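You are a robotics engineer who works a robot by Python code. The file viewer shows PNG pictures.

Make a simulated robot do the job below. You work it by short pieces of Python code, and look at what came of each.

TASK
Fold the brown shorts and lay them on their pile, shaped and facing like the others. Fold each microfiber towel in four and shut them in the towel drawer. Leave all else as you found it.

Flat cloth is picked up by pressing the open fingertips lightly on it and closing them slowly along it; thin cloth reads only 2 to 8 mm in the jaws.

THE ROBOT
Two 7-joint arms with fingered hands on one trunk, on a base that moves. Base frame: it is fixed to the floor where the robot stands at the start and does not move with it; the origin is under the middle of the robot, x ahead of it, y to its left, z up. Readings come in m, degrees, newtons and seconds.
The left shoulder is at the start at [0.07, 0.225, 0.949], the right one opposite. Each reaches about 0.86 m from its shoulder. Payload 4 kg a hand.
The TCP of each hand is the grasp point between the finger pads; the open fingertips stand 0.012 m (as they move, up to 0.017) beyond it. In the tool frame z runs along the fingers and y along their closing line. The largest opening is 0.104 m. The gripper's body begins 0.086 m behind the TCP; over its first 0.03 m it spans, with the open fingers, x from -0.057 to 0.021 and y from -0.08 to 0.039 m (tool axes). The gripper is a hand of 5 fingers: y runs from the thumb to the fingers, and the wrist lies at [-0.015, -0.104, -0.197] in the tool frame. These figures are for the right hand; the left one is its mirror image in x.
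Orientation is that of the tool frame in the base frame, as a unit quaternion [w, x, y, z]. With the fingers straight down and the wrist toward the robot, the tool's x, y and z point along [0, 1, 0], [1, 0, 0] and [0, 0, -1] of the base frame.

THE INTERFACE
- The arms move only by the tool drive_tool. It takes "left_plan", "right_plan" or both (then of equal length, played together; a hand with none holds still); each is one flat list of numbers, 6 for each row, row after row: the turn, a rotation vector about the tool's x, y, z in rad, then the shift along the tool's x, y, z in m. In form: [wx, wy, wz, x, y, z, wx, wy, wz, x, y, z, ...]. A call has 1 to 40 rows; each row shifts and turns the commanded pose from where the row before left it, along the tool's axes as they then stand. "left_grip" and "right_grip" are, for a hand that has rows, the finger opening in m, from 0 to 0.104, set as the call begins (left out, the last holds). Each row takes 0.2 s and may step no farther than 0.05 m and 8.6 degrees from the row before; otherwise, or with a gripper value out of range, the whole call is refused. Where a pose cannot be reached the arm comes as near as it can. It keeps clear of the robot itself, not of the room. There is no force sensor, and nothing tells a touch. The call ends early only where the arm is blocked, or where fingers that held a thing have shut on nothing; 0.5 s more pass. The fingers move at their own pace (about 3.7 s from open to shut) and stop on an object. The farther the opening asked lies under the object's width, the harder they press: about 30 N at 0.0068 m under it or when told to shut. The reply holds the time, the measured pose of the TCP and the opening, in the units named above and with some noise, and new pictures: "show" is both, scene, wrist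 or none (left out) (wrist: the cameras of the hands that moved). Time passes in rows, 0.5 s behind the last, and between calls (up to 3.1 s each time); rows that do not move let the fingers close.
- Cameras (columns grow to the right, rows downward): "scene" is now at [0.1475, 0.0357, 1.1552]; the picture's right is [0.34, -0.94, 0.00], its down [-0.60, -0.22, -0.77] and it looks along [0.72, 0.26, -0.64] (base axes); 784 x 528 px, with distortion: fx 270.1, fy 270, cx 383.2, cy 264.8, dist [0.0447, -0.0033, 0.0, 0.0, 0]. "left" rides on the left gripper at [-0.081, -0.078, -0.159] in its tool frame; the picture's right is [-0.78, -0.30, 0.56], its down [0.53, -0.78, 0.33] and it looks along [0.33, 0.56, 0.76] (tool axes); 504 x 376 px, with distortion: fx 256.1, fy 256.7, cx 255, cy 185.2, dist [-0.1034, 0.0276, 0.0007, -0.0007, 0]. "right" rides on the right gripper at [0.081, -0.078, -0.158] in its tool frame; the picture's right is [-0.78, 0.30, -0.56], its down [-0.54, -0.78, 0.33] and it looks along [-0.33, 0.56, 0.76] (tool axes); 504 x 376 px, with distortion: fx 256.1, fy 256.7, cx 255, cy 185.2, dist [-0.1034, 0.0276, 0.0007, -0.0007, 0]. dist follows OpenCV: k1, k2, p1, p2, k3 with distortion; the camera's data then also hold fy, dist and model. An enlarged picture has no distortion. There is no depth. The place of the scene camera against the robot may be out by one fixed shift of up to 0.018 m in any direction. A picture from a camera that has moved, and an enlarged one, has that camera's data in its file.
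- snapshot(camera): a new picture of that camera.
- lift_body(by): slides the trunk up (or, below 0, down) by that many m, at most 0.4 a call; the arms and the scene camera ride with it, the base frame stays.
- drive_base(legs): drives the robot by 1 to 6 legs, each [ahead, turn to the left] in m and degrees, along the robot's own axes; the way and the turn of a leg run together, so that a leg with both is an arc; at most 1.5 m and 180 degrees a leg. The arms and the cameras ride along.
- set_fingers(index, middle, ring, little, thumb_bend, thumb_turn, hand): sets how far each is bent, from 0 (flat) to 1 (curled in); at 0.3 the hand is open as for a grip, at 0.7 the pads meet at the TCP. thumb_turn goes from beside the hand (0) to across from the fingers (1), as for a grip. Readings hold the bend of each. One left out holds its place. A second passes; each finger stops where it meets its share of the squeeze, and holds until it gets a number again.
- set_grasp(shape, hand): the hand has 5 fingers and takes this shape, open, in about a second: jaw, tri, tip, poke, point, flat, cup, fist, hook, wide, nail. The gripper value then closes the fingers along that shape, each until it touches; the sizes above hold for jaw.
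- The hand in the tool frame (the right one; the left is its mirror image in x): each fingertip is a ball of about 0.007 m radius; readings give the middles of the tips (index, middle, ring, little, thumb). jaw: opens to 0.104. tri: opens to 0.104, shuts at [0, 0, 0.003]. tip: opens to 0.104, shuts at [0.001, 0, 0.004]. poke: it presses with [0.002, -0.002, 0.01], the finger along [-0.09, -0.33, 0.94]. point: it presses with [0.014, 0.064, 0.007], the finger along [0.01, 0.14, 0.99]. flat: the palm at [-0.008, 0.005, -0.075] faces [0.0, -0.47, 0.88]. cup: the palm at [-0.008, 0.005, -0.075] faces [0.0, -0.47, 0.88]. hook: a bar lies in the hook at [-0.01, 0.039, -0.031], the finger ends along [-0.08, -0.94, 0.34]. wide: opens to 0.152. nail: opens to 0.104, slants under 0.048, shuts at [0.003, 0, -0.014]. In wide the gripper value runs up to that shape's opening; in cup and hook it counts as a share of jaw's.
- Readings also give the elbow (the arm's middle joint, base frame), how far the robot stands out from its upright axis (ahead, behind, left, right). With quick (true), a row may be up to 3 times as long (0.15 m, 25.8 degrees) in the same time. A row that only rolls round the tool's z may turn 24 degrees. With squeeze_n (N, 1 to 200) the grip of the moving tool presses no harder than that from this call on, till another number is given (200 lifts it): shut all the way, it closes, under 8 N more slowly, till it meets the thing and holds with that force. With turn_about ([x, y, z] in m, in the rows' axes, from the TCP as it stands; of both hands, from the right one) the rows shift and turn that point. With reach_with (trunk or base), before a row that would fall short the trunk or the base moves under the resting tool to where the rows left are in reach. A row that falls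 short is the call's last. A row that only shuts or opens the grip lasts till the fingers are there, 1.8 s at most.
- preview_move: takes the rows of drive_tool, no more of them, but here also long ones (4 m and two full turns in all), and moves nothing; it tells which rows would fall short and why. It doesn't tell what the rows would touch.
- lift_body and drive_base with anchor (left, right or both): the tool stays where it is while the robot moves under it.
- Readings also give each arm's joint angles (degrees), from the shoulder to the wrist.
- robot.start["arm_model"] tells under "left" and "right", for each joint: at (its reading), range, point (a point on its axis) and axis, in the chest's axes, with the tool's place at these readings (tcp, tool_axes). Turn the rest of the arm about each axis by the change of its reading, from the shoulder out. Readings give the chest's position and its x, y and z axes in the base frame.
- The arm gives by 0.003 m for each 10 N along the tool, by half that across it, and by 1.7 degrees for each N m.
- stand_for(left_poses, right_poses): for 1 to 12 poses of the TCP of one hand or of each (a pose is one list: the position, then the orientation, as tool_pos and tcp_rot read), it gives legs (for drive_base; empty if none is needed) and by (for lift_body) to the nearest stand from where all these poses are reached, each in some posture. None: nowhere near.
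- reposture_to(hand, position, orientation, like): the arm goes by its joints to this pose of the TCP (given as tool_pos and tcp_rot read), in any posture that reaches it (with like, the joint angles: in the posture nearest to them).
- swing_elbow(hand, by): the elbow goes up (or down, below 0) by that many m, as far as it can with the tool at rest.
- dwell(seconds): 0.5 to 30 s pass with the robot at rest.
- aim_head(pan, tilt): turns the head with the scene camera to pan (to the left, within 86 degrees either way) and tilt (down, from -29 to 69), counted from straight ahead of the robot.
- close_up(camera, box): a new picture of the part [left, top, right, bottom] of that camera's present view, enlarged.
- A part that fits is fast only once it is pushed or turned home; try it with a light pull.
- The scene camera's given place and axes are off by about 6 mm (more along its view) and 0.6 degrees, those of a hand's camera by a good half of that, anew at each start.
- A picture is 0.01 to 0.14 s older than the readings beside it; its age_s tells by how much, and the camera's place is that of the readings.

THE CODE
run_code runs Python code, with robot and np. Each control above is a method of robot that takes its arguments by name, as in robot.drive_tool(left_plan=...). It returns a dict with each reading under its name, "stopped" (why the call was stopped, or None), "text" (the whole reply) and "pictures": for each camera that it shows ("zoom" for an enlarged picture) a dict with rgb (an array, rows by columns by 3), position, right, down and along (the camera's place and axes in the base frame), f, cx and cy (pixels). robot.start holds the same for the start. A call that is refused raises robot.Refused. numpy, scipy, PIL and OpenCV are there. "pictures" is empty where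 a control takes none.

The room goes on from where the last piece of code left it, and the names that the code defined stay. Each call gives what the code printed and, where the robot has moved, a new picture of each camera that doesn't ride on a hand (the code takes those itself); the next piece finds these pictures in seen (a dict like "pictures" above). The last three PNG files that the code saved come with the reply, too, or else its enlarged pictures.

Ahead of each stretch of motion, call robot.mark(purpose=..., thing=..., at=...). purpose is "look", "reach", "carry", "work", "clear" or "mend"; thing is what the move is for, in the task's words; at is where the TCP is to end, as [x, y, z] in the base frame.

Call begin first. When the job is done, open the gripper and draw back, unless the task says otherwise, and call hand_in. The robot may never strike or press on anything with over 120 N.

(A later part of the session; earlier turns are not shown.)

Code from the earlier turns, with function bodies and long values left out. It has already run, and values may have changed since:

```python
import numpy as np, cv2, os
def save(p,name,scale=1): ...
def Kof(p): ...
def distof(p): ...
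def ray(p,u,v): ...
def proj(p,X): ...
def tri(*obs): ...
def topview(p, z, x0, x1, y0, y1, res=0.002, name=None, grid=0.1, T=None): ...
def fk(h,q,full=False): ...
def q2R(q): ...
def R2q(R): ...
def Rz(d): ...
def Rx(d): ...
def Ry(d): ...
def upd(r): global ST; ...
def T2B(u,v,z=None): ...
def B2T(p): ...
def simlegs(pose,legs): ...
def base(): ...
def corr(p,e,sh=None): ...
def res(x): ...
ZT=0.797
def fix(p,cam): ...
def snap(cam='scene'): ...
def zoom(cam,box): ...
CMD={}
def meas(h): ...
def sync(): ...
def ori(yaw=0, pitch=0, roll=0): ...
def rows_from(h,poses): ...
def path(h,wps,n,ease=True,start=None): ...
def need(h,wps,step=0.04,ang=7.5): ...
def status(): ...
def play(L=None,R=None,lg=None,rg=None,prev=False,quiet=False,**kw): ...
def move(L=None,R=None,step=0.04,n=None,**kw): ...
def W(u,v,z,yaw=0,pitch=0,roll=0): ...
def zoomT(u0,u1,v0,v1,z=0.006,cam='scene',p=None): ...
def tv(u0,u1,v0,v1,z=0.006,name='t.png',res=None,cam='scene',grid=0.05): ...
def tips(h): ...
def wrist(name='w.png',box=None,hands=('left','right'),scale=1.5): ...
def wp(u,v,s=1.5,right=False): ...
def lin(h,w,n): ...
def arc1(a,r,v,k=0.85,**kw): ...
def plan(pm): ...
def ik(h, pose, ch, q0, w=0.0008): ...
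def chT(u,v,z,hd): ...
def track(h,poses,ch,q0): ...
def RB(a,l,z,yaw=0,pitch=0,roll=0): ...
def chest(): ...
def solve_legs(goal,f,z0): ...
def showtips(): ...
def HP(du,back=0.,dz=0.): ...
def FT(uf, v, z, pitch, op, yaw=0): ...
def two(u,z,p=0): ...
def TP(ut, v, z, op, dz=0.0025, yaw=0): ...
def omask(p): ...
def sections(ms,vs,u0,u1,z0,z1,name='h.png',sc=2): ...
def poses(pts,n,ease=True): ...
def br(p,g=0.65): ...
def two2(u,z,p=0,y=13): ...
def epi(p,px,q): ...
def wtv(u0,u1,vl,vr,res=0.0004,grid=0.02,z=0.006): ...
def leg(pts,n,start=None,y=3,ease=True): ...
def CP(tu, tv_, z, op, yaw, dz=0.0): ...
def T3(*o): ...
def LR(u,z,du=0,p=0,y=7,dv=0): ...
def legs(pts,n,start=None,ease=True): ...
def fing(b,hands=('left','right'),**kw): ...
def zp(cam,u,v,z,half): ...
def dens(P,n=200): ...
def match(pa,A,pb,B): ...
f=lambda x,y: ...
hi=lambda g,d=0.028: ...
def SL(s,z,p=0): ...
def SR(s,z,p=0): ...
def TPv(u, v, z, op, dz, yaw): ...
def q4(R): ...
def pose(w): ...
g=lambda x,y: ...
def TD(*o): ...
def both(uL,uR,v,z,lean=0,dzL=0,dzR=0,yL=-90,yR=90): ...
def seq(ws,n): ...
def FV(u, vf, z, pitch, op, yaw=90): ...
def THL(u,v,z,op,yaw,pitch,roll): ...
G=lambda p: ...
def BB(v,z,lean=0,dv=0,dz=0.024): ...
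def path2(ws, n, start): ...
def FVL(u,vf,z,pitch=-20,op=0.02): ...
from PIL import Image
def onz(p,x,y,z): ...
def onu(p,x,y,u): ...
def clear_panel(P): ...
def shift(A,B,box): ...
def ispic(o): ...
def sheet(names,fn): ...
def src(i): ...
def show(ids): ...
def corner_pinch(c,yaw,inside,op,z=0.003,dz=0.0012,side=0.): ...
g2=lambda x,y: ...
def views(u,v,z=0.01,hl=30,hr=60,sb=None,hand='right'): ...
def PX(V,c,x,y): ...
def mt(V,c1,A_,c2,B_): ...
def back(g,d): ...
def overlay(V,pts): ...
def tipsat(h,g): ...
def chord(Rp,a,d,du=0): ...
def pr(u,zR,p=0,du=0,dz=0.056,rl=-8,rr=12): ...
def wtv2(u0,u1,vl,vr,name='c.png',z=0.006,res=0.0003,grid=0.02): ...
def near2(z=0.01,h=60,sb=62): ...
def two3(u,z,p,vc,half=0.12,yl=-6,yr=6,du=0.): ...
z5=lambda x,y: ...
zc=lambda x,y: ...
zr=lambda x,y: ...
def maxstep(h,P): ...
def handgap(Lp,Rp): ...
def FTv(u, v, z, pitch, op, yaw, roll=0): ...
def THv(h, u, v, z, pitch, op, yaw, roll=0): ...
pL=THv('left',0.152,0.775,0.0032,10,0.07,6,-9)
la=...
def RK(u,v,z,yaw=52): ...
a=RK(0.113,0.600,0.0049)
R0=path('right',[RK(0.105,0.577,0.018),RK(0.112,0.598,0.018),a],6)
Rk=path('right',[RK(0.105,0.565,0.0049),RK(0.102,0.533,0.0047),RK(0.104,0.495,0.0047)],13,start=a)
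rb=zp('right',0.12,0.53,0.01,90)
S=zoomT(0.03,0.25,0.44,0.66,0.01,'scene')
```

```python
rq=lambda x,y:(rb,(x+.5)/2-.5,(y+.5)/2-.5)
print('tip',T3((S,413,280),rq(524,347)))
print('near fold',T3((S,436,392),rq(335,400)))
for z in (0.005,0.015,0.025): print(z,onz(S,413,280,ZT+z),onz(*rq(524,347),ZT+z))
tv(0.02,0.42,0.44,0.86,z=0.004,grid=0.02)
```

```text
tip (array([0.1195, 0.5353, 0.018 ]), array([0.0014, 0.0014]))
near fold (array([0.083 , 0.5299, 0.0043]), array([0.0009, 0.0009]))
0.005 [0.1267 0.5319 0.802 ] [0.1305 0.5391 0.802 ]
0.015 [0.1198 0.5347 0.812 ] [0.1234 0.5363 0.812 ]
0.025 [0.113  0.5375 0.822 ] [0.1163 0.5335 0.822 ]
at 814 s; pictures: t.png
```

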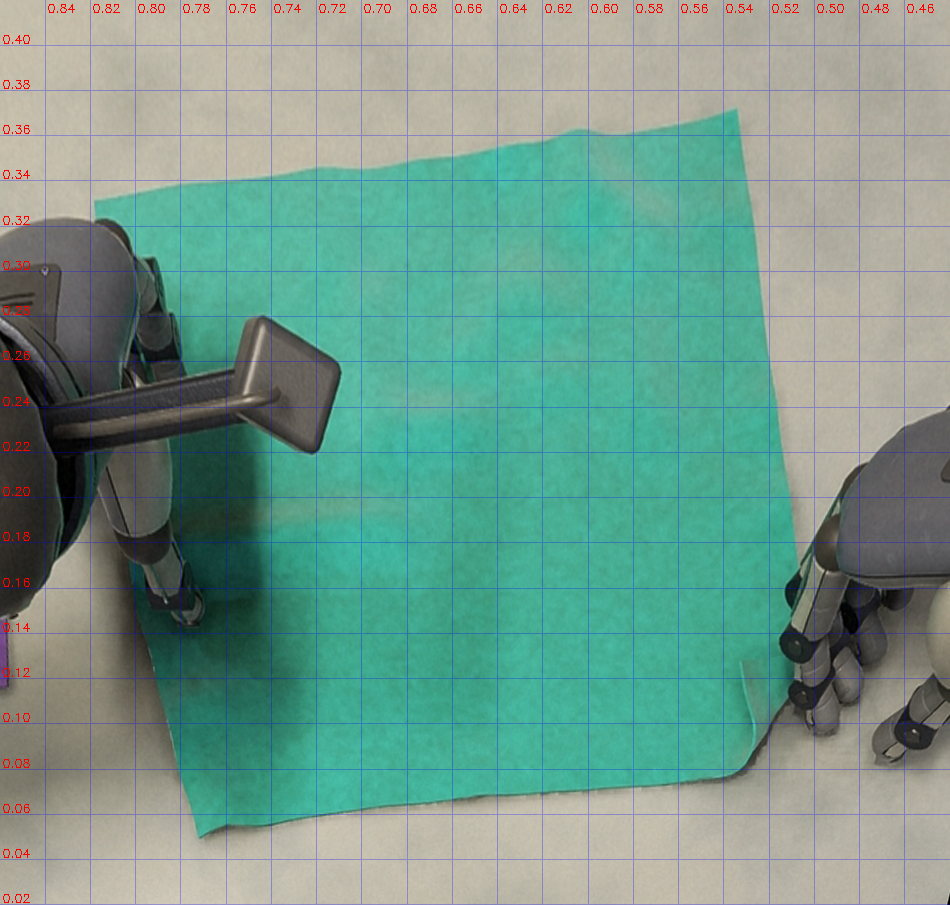

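```python
gL=TPv(0.194,0.772,0.0036,0.072,0.0003,7);gR=TPv(0.226,0.541,0.0034,0.072,0.0,8)
Lp=path('left',[hi(pL,0.012),hi(gL,0.016)],12)
Rp=path('right',[RK(0.108,0.49,0.035,48),W(0.17,0.505,0.058,28,-3),hi(gR,0.024)],12)
print(maxstep('right',Rp),handgap(Lp,Rp).min())
r=play(Lp,Rp,prev=True)
if 'every row is in reach' in r['text']:
    robot.mark(purpose='reach',thing='teal microfiber towel',at=[float(x) for x in gR[0]])
    play(Lp,Rp,lg=0.072,rg=0.072);showtips()
    wtv2(0.10,0.42,(0.66,0.86),(0.46,0.66),z=0.003,res=0.0004)
    tv(0.02,0.42,0.44,0.86,z=0.004,grid=0.02)
```

```text
(np.float64(5.7), np.float64(0.025)) 0.017
every row is in reach
left fingertips at the last pose, as now bent (base frame): [[0.783, 0.752, 0.823], [0.779, 0.769, 0.823], [0.774, 0.785, 0.827], [0.769, 0.798, 0.839], [0.699, 0.736, 0.824]]
right fingertips at the last pose, as now bent (base frame): [[0.818, 0.532, 0.83], [0.823, 0.516, 0.83], [0.829, 0.5, 0.834], [0.834, 0.486, 0.846], [0.79, 0.518, 0.831]]
left T [0.1937 0.7732 0.8261] err [-0.0003  0.0012 -0.0006] ang 0.3 open 0.0688 bend [0.43, 0.43, 0.43, 0.43, 0.44, 0.99] q [63.1, 32.4, -78.9, 108.6, 30.6, -86.7, 80.0] elb [-0.0204  1.0671  1.012 ]
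right T [0.2264 0.5422 0.8344] err [0.0004 0.0012 0.    ] ang 0.1 open 0.0725 bend [0.43, 0.42, 0.43, 0.42, 0.42, 0.99] q [91.5, 40.4, -111.4, 104.8, 47.6, -54.4, 75.5] elb [-0.0159  0.2572  1.139 ]
t 817.1 stopped None base [-0.3497  0.6809  1.1393] hdg 0.3
left [[0.2374 0.7721 0.0183]
 [0.2356 0.7891 0.0189]
 [0.2337 0.8056 0.0226]
 [0.1503 0.7685 0.0197]] [[-0.0062, 0.0432, 0.0041], [0.0109, 0.0434, 0.0035], [0.0275, 0.0435, -0.0002], [0.0425, 0.0453, -0.0132], [0.0005, -0.0437, 0.0021]]
right [[0.2677 0.5543 0.0267]
 [0.2705 0.5372 0.0267]
 [0.273  0.5203 0.0293]
 [0.1822 0.5363 0.0269]] [[0.0062, 0.0426, 0.0037], [-0.0111, 0.043, 0.0036], [-0.0282, 0.0431, 0.001], [-0.0426, 0.0445, -0.013], [0.0004, -0.0446, 0.0036]]
at 817 s; pictures: scene, c.png, t.png
```

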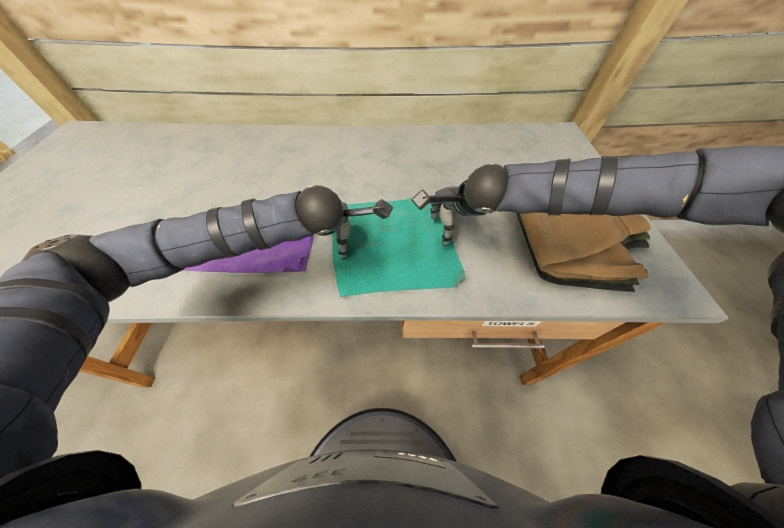

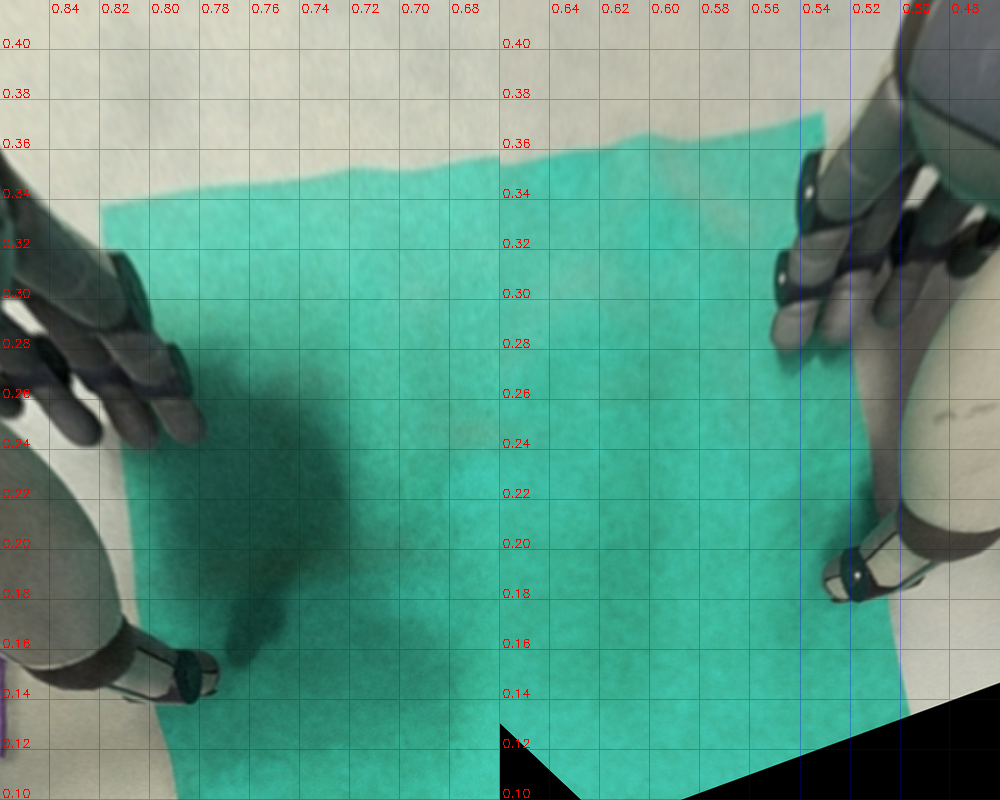

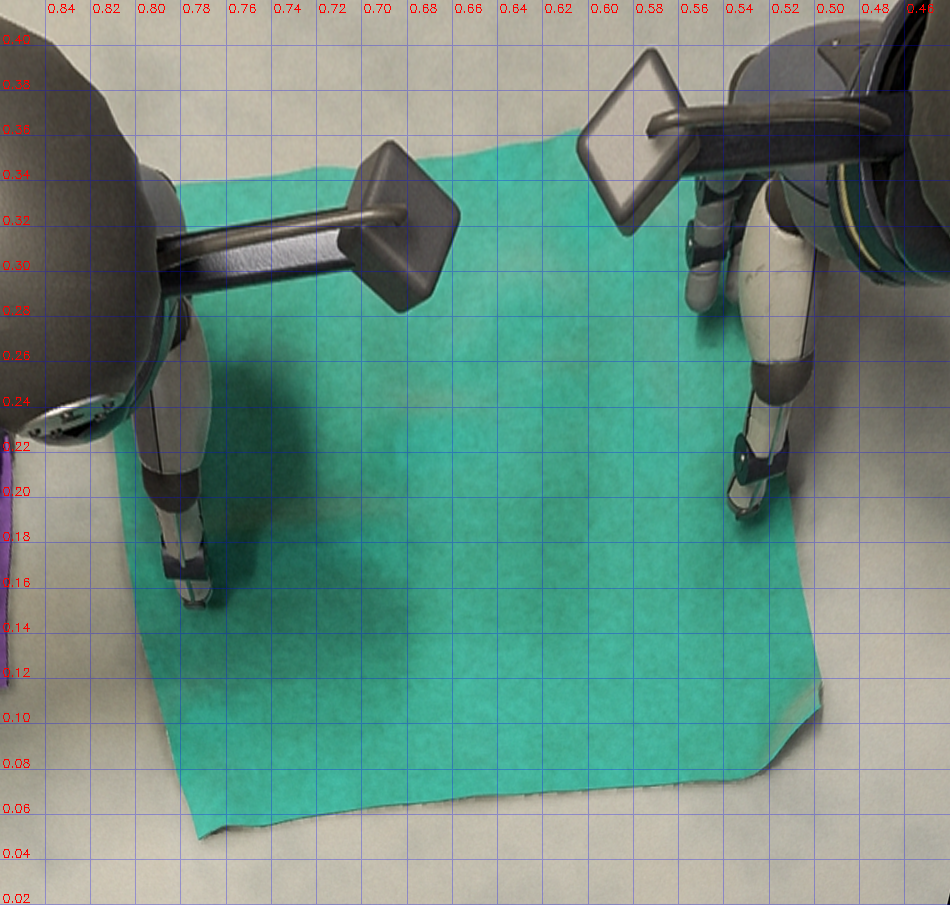

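```python
gL=TPv(0.1985,0.778,0.0037,0.072,0.0006,7);gR=TPv(0.2215,0.537,0.0034,0.072,0.0,7)
Lp=path('left',[hi(gL,0.008),gL],4);Rp=path('right',[hi(gR,0.008),gR],4)
play(Lp,Rp,quiet=True);showtips()
robot.mark(purpose='work',thing='teal microfiber towel',at=[float(x) for x in gR[0]])
hL=TPv(0.1985,0.778,0.0037,0.03,0.0003,7);hR=TPv(0.2215,0.537,0.0035,0.03,0.0,7)
play(lin('left',hL,7),lin('right',hR,7),lg=0.028,rg=0.028);showtips()
V=near2(h=75)
tv(0.02,0.42,0.44,0.86,z=0.004,grid=0.02)
```

```text
left [[0.2421 0.7778 0.0046]
 [0.24   0.7953 0.005 ]
 [0.2383 0.8113 0.0089]
 [0.1549 0.7742 0.0054]] [[-0.0062, 0.0432, 0.0041], [0.0114, 0.0432, 0.0037], [0.0275, 0.0435, -0.0002], [0.0425, 0.0453, -0.0132], [0.0005, -0.0437, 0.0021]]
right [[0.2636 0.549  0.0049]
 [0.2662 0.5319 0.005 ]
 [0.2684 0.5149 0.0077]
 [0.1778 0.5325 0.0045]] [[0.0062, 0.0426, 0.0037], [-0.0111, 0.043, 0.0036], [-0.0282, 0.0431, 0.001], [-0.0426, 0.0445, -0.013], [0.0004, -0.0446, 0.0036]]
left T [0.1984 0.7789 0.8124] err [-0.0001  0.0009  0.0016] ang 0.3 open 0.0112 bend [0.67, 0.67, 0.7, 0.7, 0.66, 1.0] q [61.8, 32.9, -79.2, 106.9, 29.3, -84.3, 79.5] elb [-0.0253  1.0688  1.007 ]
right T [0.2221 0.5381 0.8127] err [0.0006 0.0011 0.0022] ang 0.2 open 0.0065 bend [0.7, 0.7, 0.71, 0.71, 0.66, 1.0] q [88.5, 40.6, -111.5, 104.4, 43.7, -54.1, 78.0] elb [-0.0171  0.2564  1.125 ]
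t 820.9 stopped None base [-0.3503  0.681   1.1394] hdg 0.3
left [[0.2101 0.7754 0.0052]
 [0.2087 0.7912 0.0042]
 [0.2019 0.8076 0.0078]
 [0.1875 0.7781 0.0066]] [[-0.0048, 0.0112, 0.0033], [0.011, 0.0117, 0.0043], [0.0281, 0.0069, 0.0006], [0.0414, 0.0086, -0.012], [0.0005, -0.0109, 0.0017]]
right [[0.2271 0.5457 0.0037]
 [0.2308 0.5281 0.0052]
 [0.2271 0.5106 0.0074]
 [0.2106 0.5367 0.0067]] [[0.0069, 0.0059, 0.005], [-0.011, 0.0074, 0.0035], [-0.0279, 0.0016, 0.0012], [-0.042, 0.0038, -0.0119], [0.0, -0.0116, 0.002]]
at 821 s; pictures: scene, a.png, b.png, t.png
```

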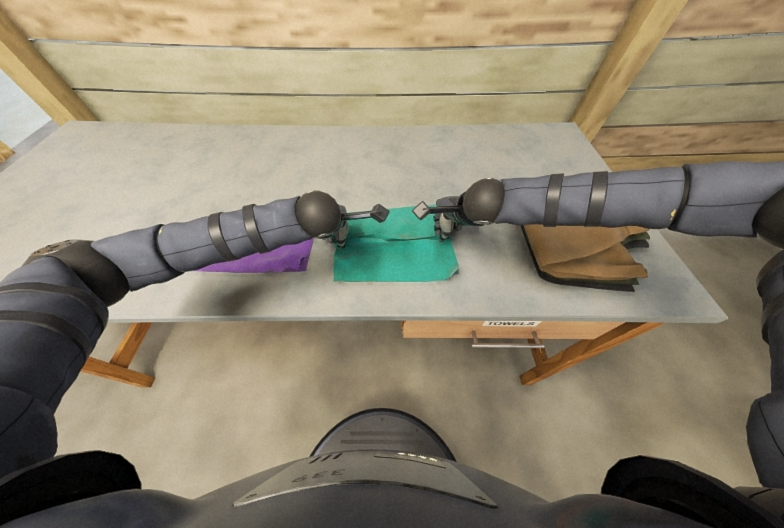

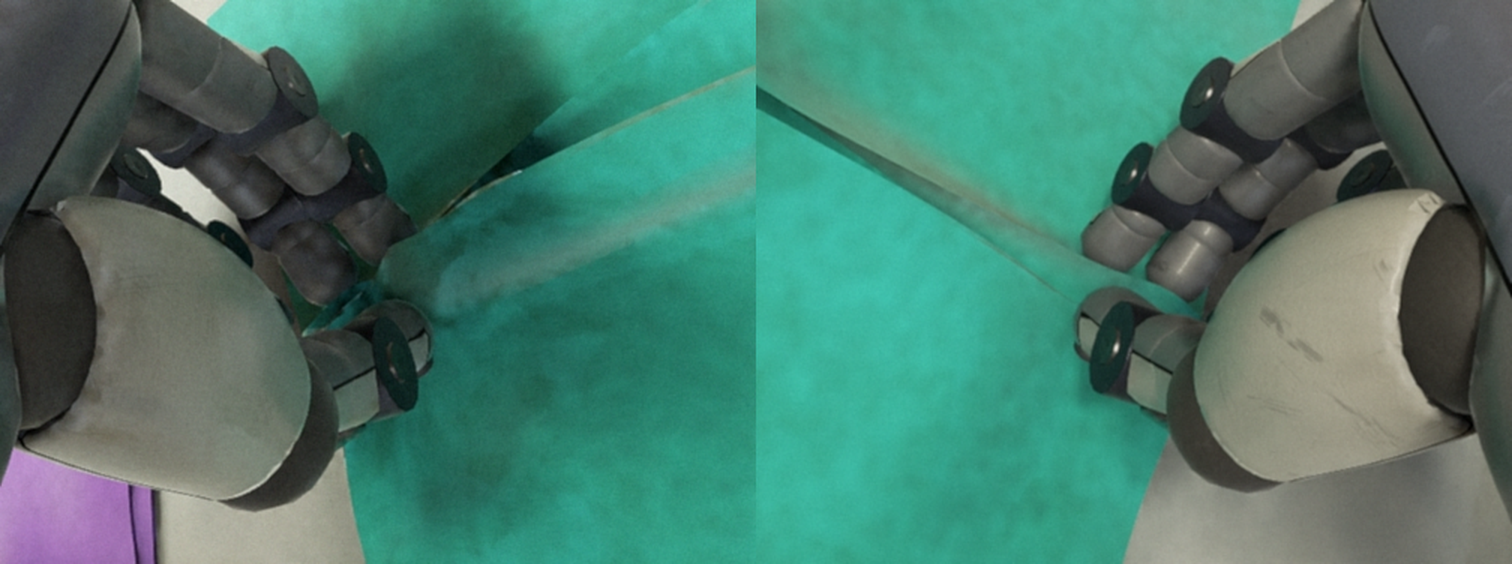

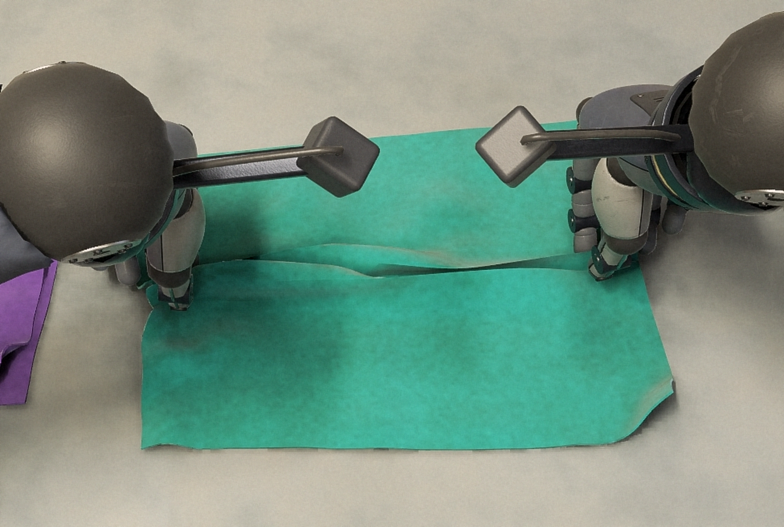

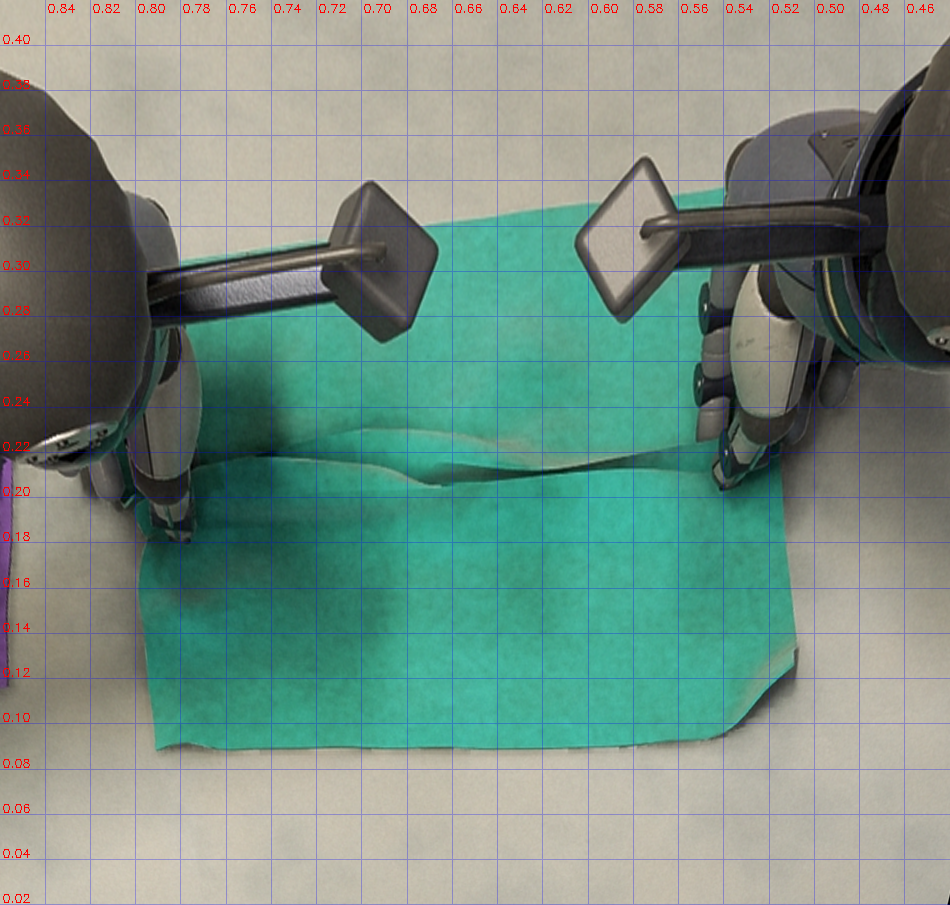

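```python
V=near2(h=32)
sa=zoomT(0.16,0.25,0.74,0.83,0.01,'scene');sb=zoomT(0.18,0.27,0.49,0.58,0.01,'scene')
Image.fromarray(np.hstack([sa['rgb'],sb['rgb']])).save('b.png')
```

```text
at 821 s; pictures: a.png, b.png
```

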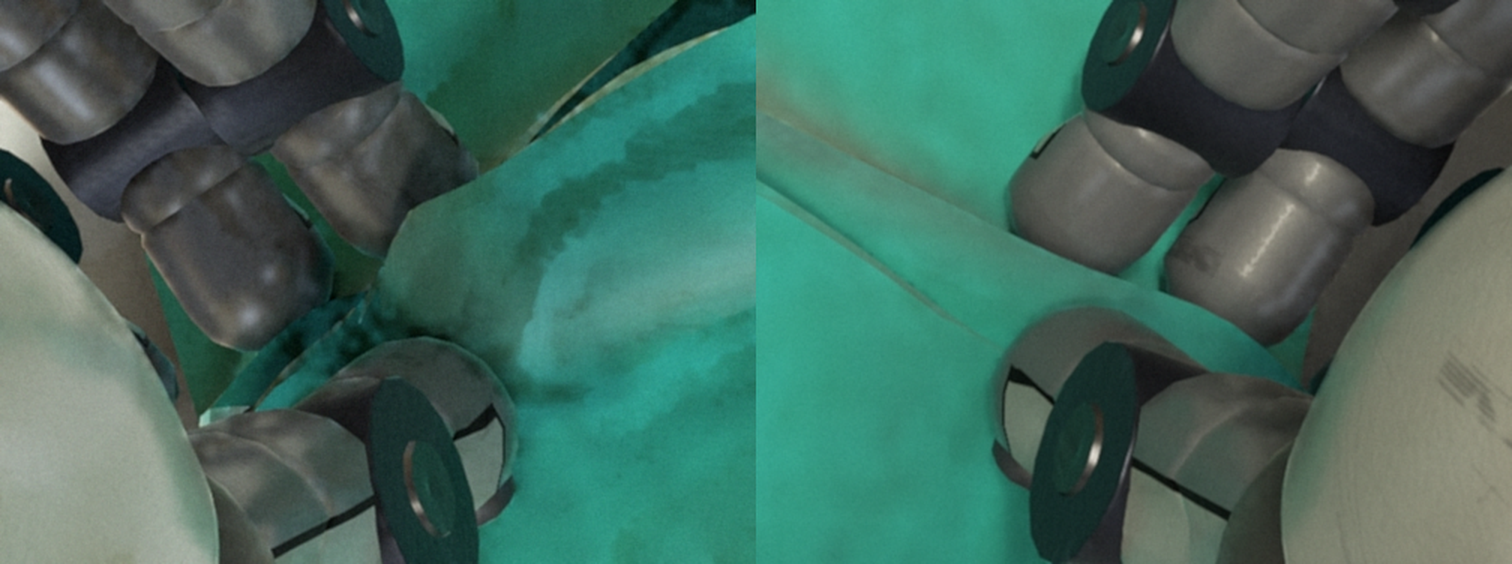

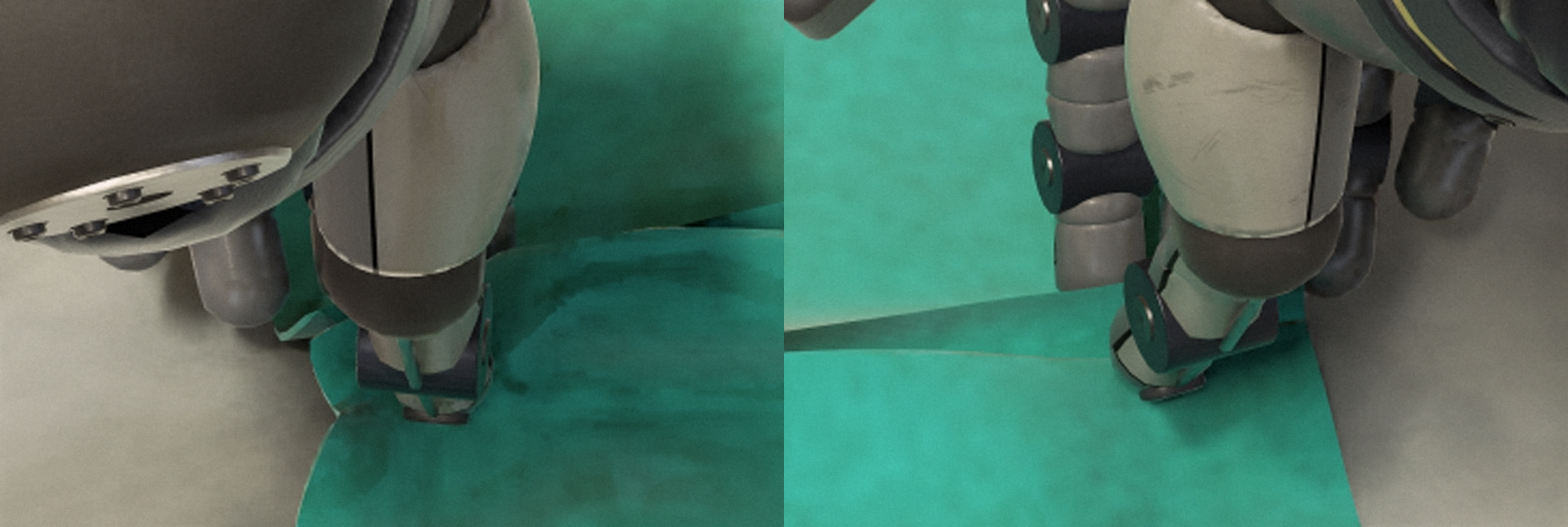

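```python
hL2=hi(hL,0.0004);hR2=hi(hR,0.0004)
play([hL2]*5,[hR2]*5,lg=0.002,rg=0.002);showtips()
V=near2(h=32)
sa=zoomT(0.16,0.25,0.74,0.83,0.01,'scene');sb=zoomT(0.18,0.27,0.49,0.58,0.01,'scene')
Image.fromarray(np.hstack([sa['rgb'],sb['rgb']])).save('b.png')
```

```text
left T [0.1976 0.7786 0.8126] err [-0.0009  0.0006  0.0014] ang 0.3 open 0.0034 bend [0.69, 0.7, 0.71, 0.71, 0.68, 1.0] q [61.8, 32.9, -79.2, 107.0, 29.3, -84.3, 79.5] elb [-0.0253  1.0688  1.007 ]
right T [0.2215 0.5384 0.813 ] err [0.     0.0014 0.0021] ang 0.2 open 0.0 bend [0.7, 0.71, 0.71, 0.72, 0.67, 1.0] q [88.5, 40.6, -111.5, 104.5, 43.7, -54.1, 78.0] elb [-0.0171  0.2564  1.125 ]
t 822.6 stopped None base [-0.3506  0.681   1.1394] hdg 0.3
left [[0.2074 0.7752 0.0055]
 [0.2027 0.791  0.0051]
 [0.1976 0.8071 0.0093]
 [0.1931 0.7791 0.0083]] [[-0.0045, 0.0093, 0.0032], [0.0117, 0.0065, 0.0035], [0.0283, 0.0033, -0.0007], [0.042, 0.0051, -0.0119], [0.001, -0.0044, 0.0003]]
right [[0.2246 0.5442 0.0048]
 [0.2269 0.5289 0.0051]
 [0.2253 0.5104 0.0085]
 [0.2127 0.5383 0.0069]] [[0.0053, 0.0038, 0.0042], [-0.0101, 0.0042, 0.0039], [-0.0283, 0.0003, 0.0004], [-0.0416, 0.0021, -0.0118], [0.001, -0.0088, 0.0021]]
at 823 s; pictures: scene, a.png, b.png
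```

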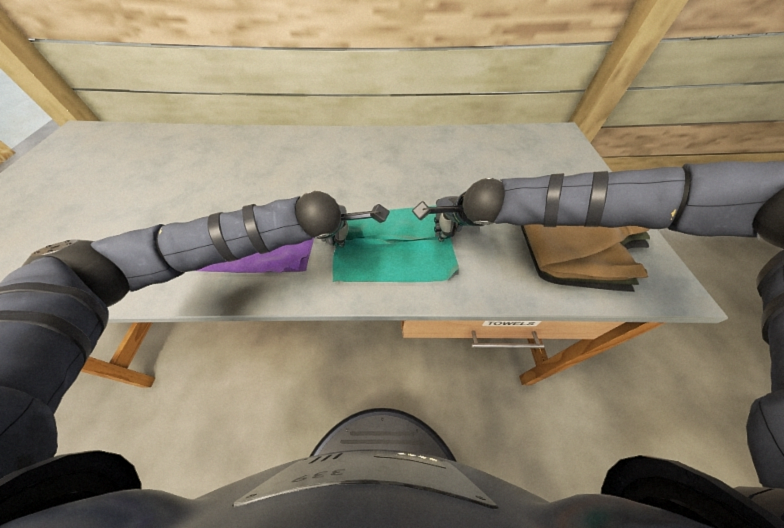

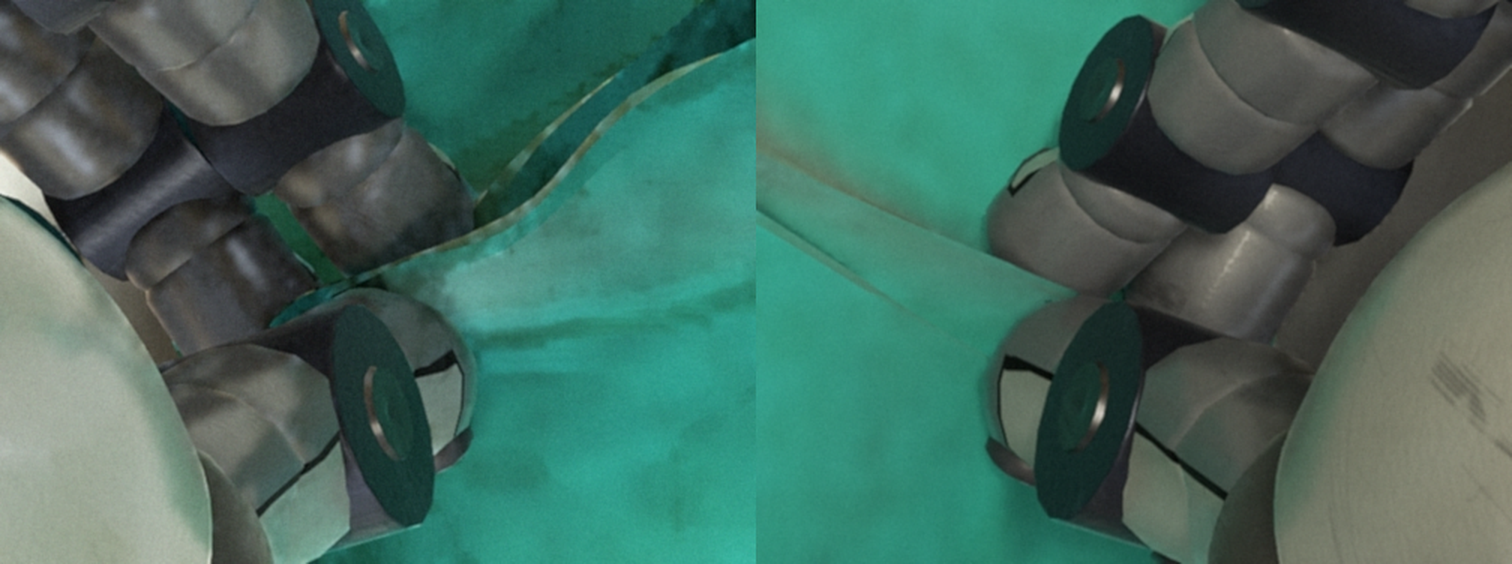

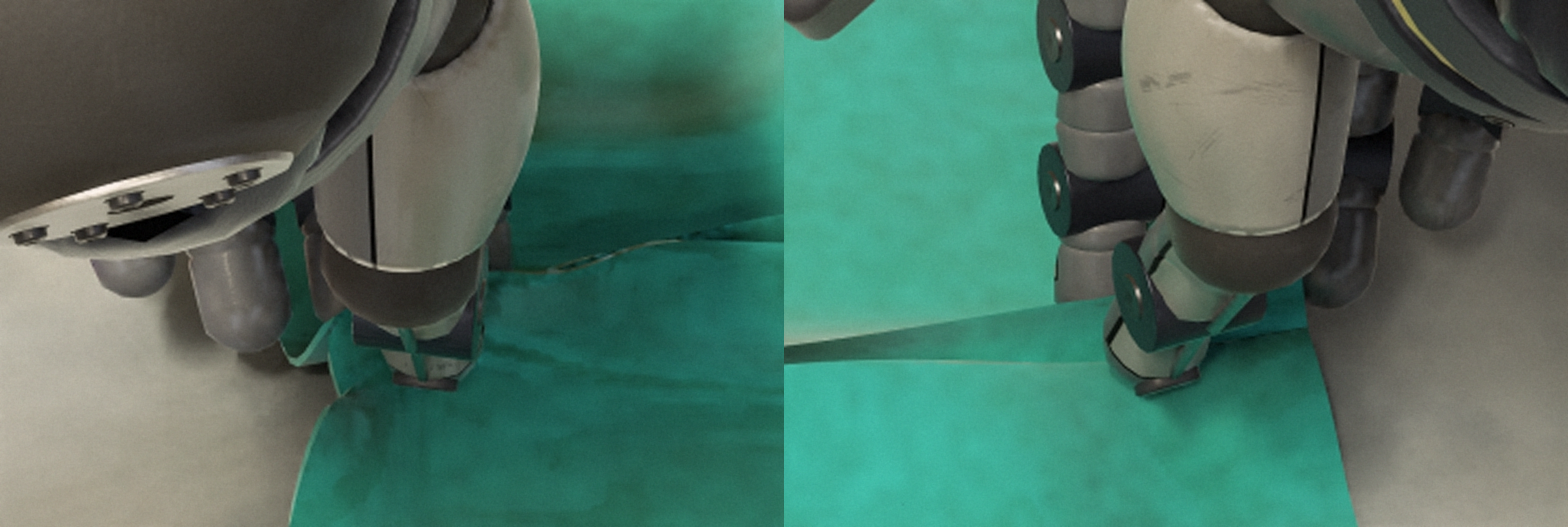

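```python
Lw=[W(0.1985,0.778,0.05,6)];Rw=[W(0.2205,0.538,0.05,6)]
play(path('left',Lw,6),path('right',Rw,6));showtips()
V=near2(z=0.03,h=90,sb=62)
```

```text
left T [0.1975 0.7785 0.8465] err [-0.001   0.0005 -0.0005] ang 0.4 open 0.0 bend [0.67, 0.7, 0.72, 0.72, 0.7, 1.0] q [64.5, 33.1, -76.6, 109.1, 33.5, -87.8, 77.5] elb [-0.0199  1.0711  1.021 ]
right T [0.2213 0.5389 0.8465] err [ 0.0008  0.0009 -0.0005] ang 0.3 open 0.0 bend [0.68, 0.72, 0.71, 0.72, 0.69, 1.0] q [92.6, 41.3, -110.7, 106.8, 48.1, -56.9, 77.1] elb [-0.0186  0.2525  1.145 ]
t 824.5 stopped None base [-0.3496  0.681   1.14  ] hdg 0.3
left [[0.2068 0.7724 0.0382]
 [0.2033 0.7881 0.0373]
 [0.1936 0.8061 0.0417]
 [0.1941 0.7768 0.0412]] [[-0.0071, 0.0086, 0.0043], [0.0089, 0.0068, 0.0052], [0.0279, -0.0008, 0.0008], [0.0422, 0.0016, -0.0125], [-0.0013, -0.0036, 0.0013]]
right [[0.2246 0.5464 0.0373]
 [0.2242 0.5258 0.0392]
 [0.2246 0.5108 0.042 ]
 [0.2131 0.5394 0.0402]] [[0.0071, 0.0041, 0.0052], [-0.0133, 0.0015, 0.0033], [-0.0283, 0.0003, 0.0004], [-0.0416, 0.0021, -0.0118], [0.0014, -0.0081, 0.0023]]
at 825 s; pictures: scene, a.png, b.png
```

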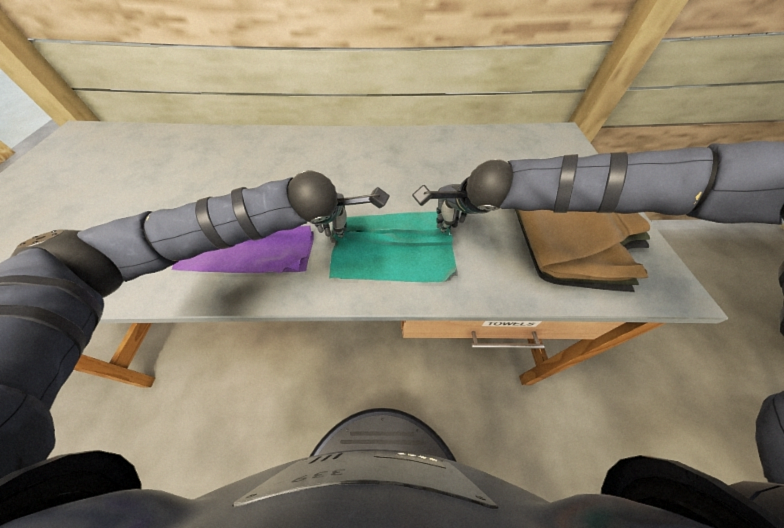

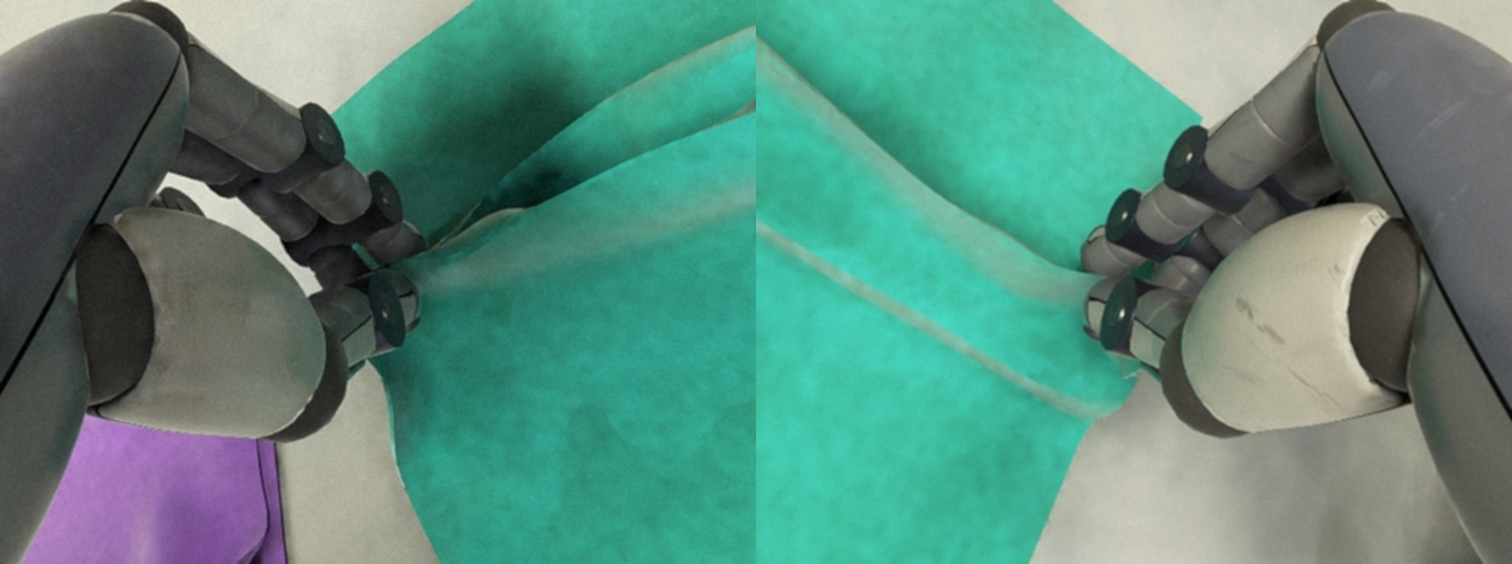

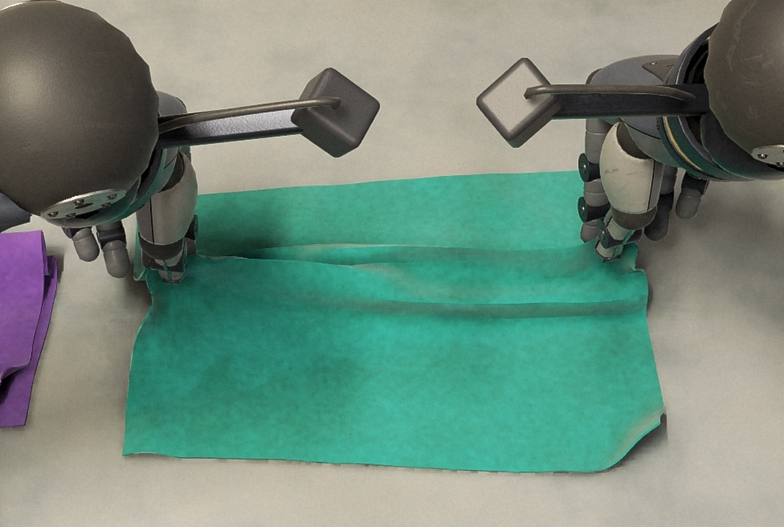

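```python
a,b=two3(0.17,0.175,0,vc=0.652,half=0.1205,yl=-3,yr=4)
Lw=[W(0.193,0.777,0.11,3),a];Rw=[W(0.205,0.536,0.11,5),b]
Lp,Rp=path2([(Lw[0],Rw[0]),(a,b)],10,(CMD['left'],CMD['right']))
r=play(Lp,Rp,prev=True)
if 'every row is in reach' in r['text']:
    play(Lp,Rp);showtips()
    V=near2(z=0.10,h=130,sb=70)
```

```text
every row is in reach
left fingertips at the last pose, as now bent (base frame): [[0.727, 0.738, 0.967], [0.723, 0.754, 0.967], [0.714, 0.772, 0.972], [0.715, 0.786, 0.985], [0.714, 0.743, 0.971]]
right fingertips at the last pose, as now bent (base frame): [[0.754, 0.513, 0.967], [0.755, 0.493, 0.969], [0.758, 0.478, 0.97], [0.763, 0.465, 0.983], [0.744, 0.505, 0.97]]
left T [0.1697 0.7734 0.9722] err [-0.0003  0.0009  0.0002] ang 0.4 open 0.0 bend [0.67, 0.7, 0.72, 0.72, 0.71, 1.0] q [75.8, 35.3, -68.1, 118.0, 49.5, -96.1, 69.4] elb [-0.0071  1.0824  1.078 ]
right T [0.1701 0.5326 0.9714] err [ 0.0001  0.0011 -0.0006] ang 0.3 open 0.0 bend [0.68, 0.72, 0.71, 0.72, 0.69, 1.0] q [107.9, 47.8, -105.3, 120.8, 63.1, -69.7, 75.8] elb [-0.0529  0.2251  1.207 ]
t 827.0 stopped None base [-0.3498  0.6811  1.1392] hdg 0.3
left [[0.178  0.7659 0.1639]
 [0.1769 0.782  0.163 ]
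 [0.1702 0.8013 0.1674]
 [0.1661 0.7723 0.1669]] [[-0.0071, 0.0086, 0.0043], [0.0089, 0.0068, 0.0052], [0.0279, -0.0008, 0.0008], [0.0422, 0.0016, -0.0125], [-0.0013, -0.0036, 0.0013]]
right [[0.1737 0.54   0.1622]
 [0.1725 0.5194 0.1641]
 [0.1724 0.5044 0.1669]
 [0.1619 0.5334 0.1651]] [[0.0071, 0.0041, 0.0052], [-0.0133, 0.0015, 0.0033], [-0.0283, 0.0003, 0.0004], [-0.0416, 0.0021, -0.0118], [0.0014, -0.0081, 0.0023]]
at 829 s; pictures: scene, a.png, b.png
```

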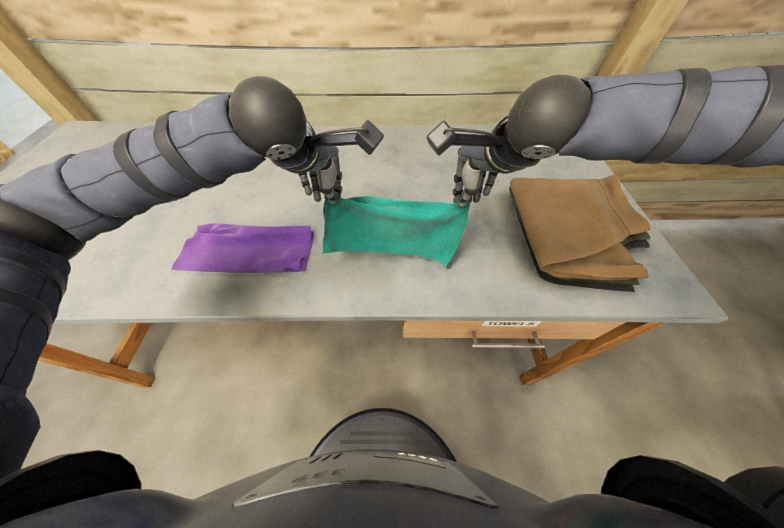

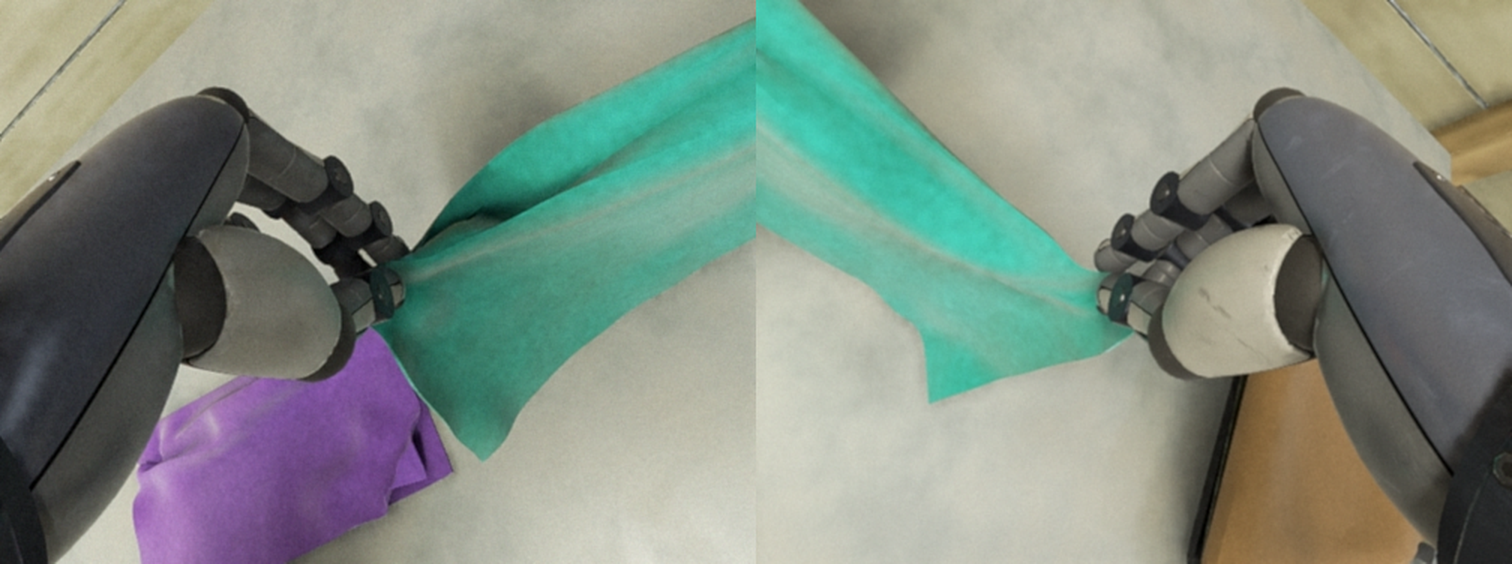

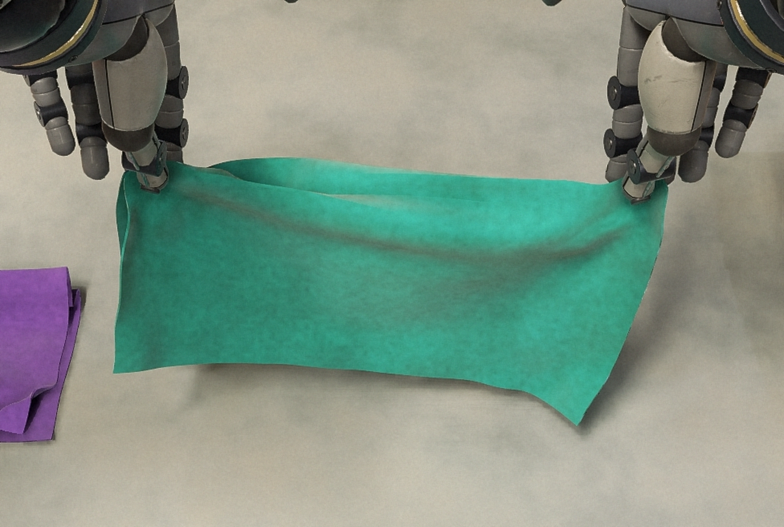

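```python
print('NL',T3(PX(V,'S',113,372),PX(V,'L',483,461)))
print('NR',T3(PX(V,'S',580,427),PX(V,'R',931,403)))
a_=snap('left');b_=snap('right');Image.fromarray(np.hstack([a_['rgb'],b_['rgb']])).resize((1512,564),Image.LANCZOS).save('a.png')
tv(0.06,0.32,0.82,1.19,z=0.006,grid=0.02)
```

```text
NL (array([0.1083, 0.8031, 0.0817]), array([0.0003, 0.0003]))
NR (array([0.1165, 0.5401, 0.0203]), array([0.0011, 0.0011]))
at 829 s; pictures: a.png, t.png
```

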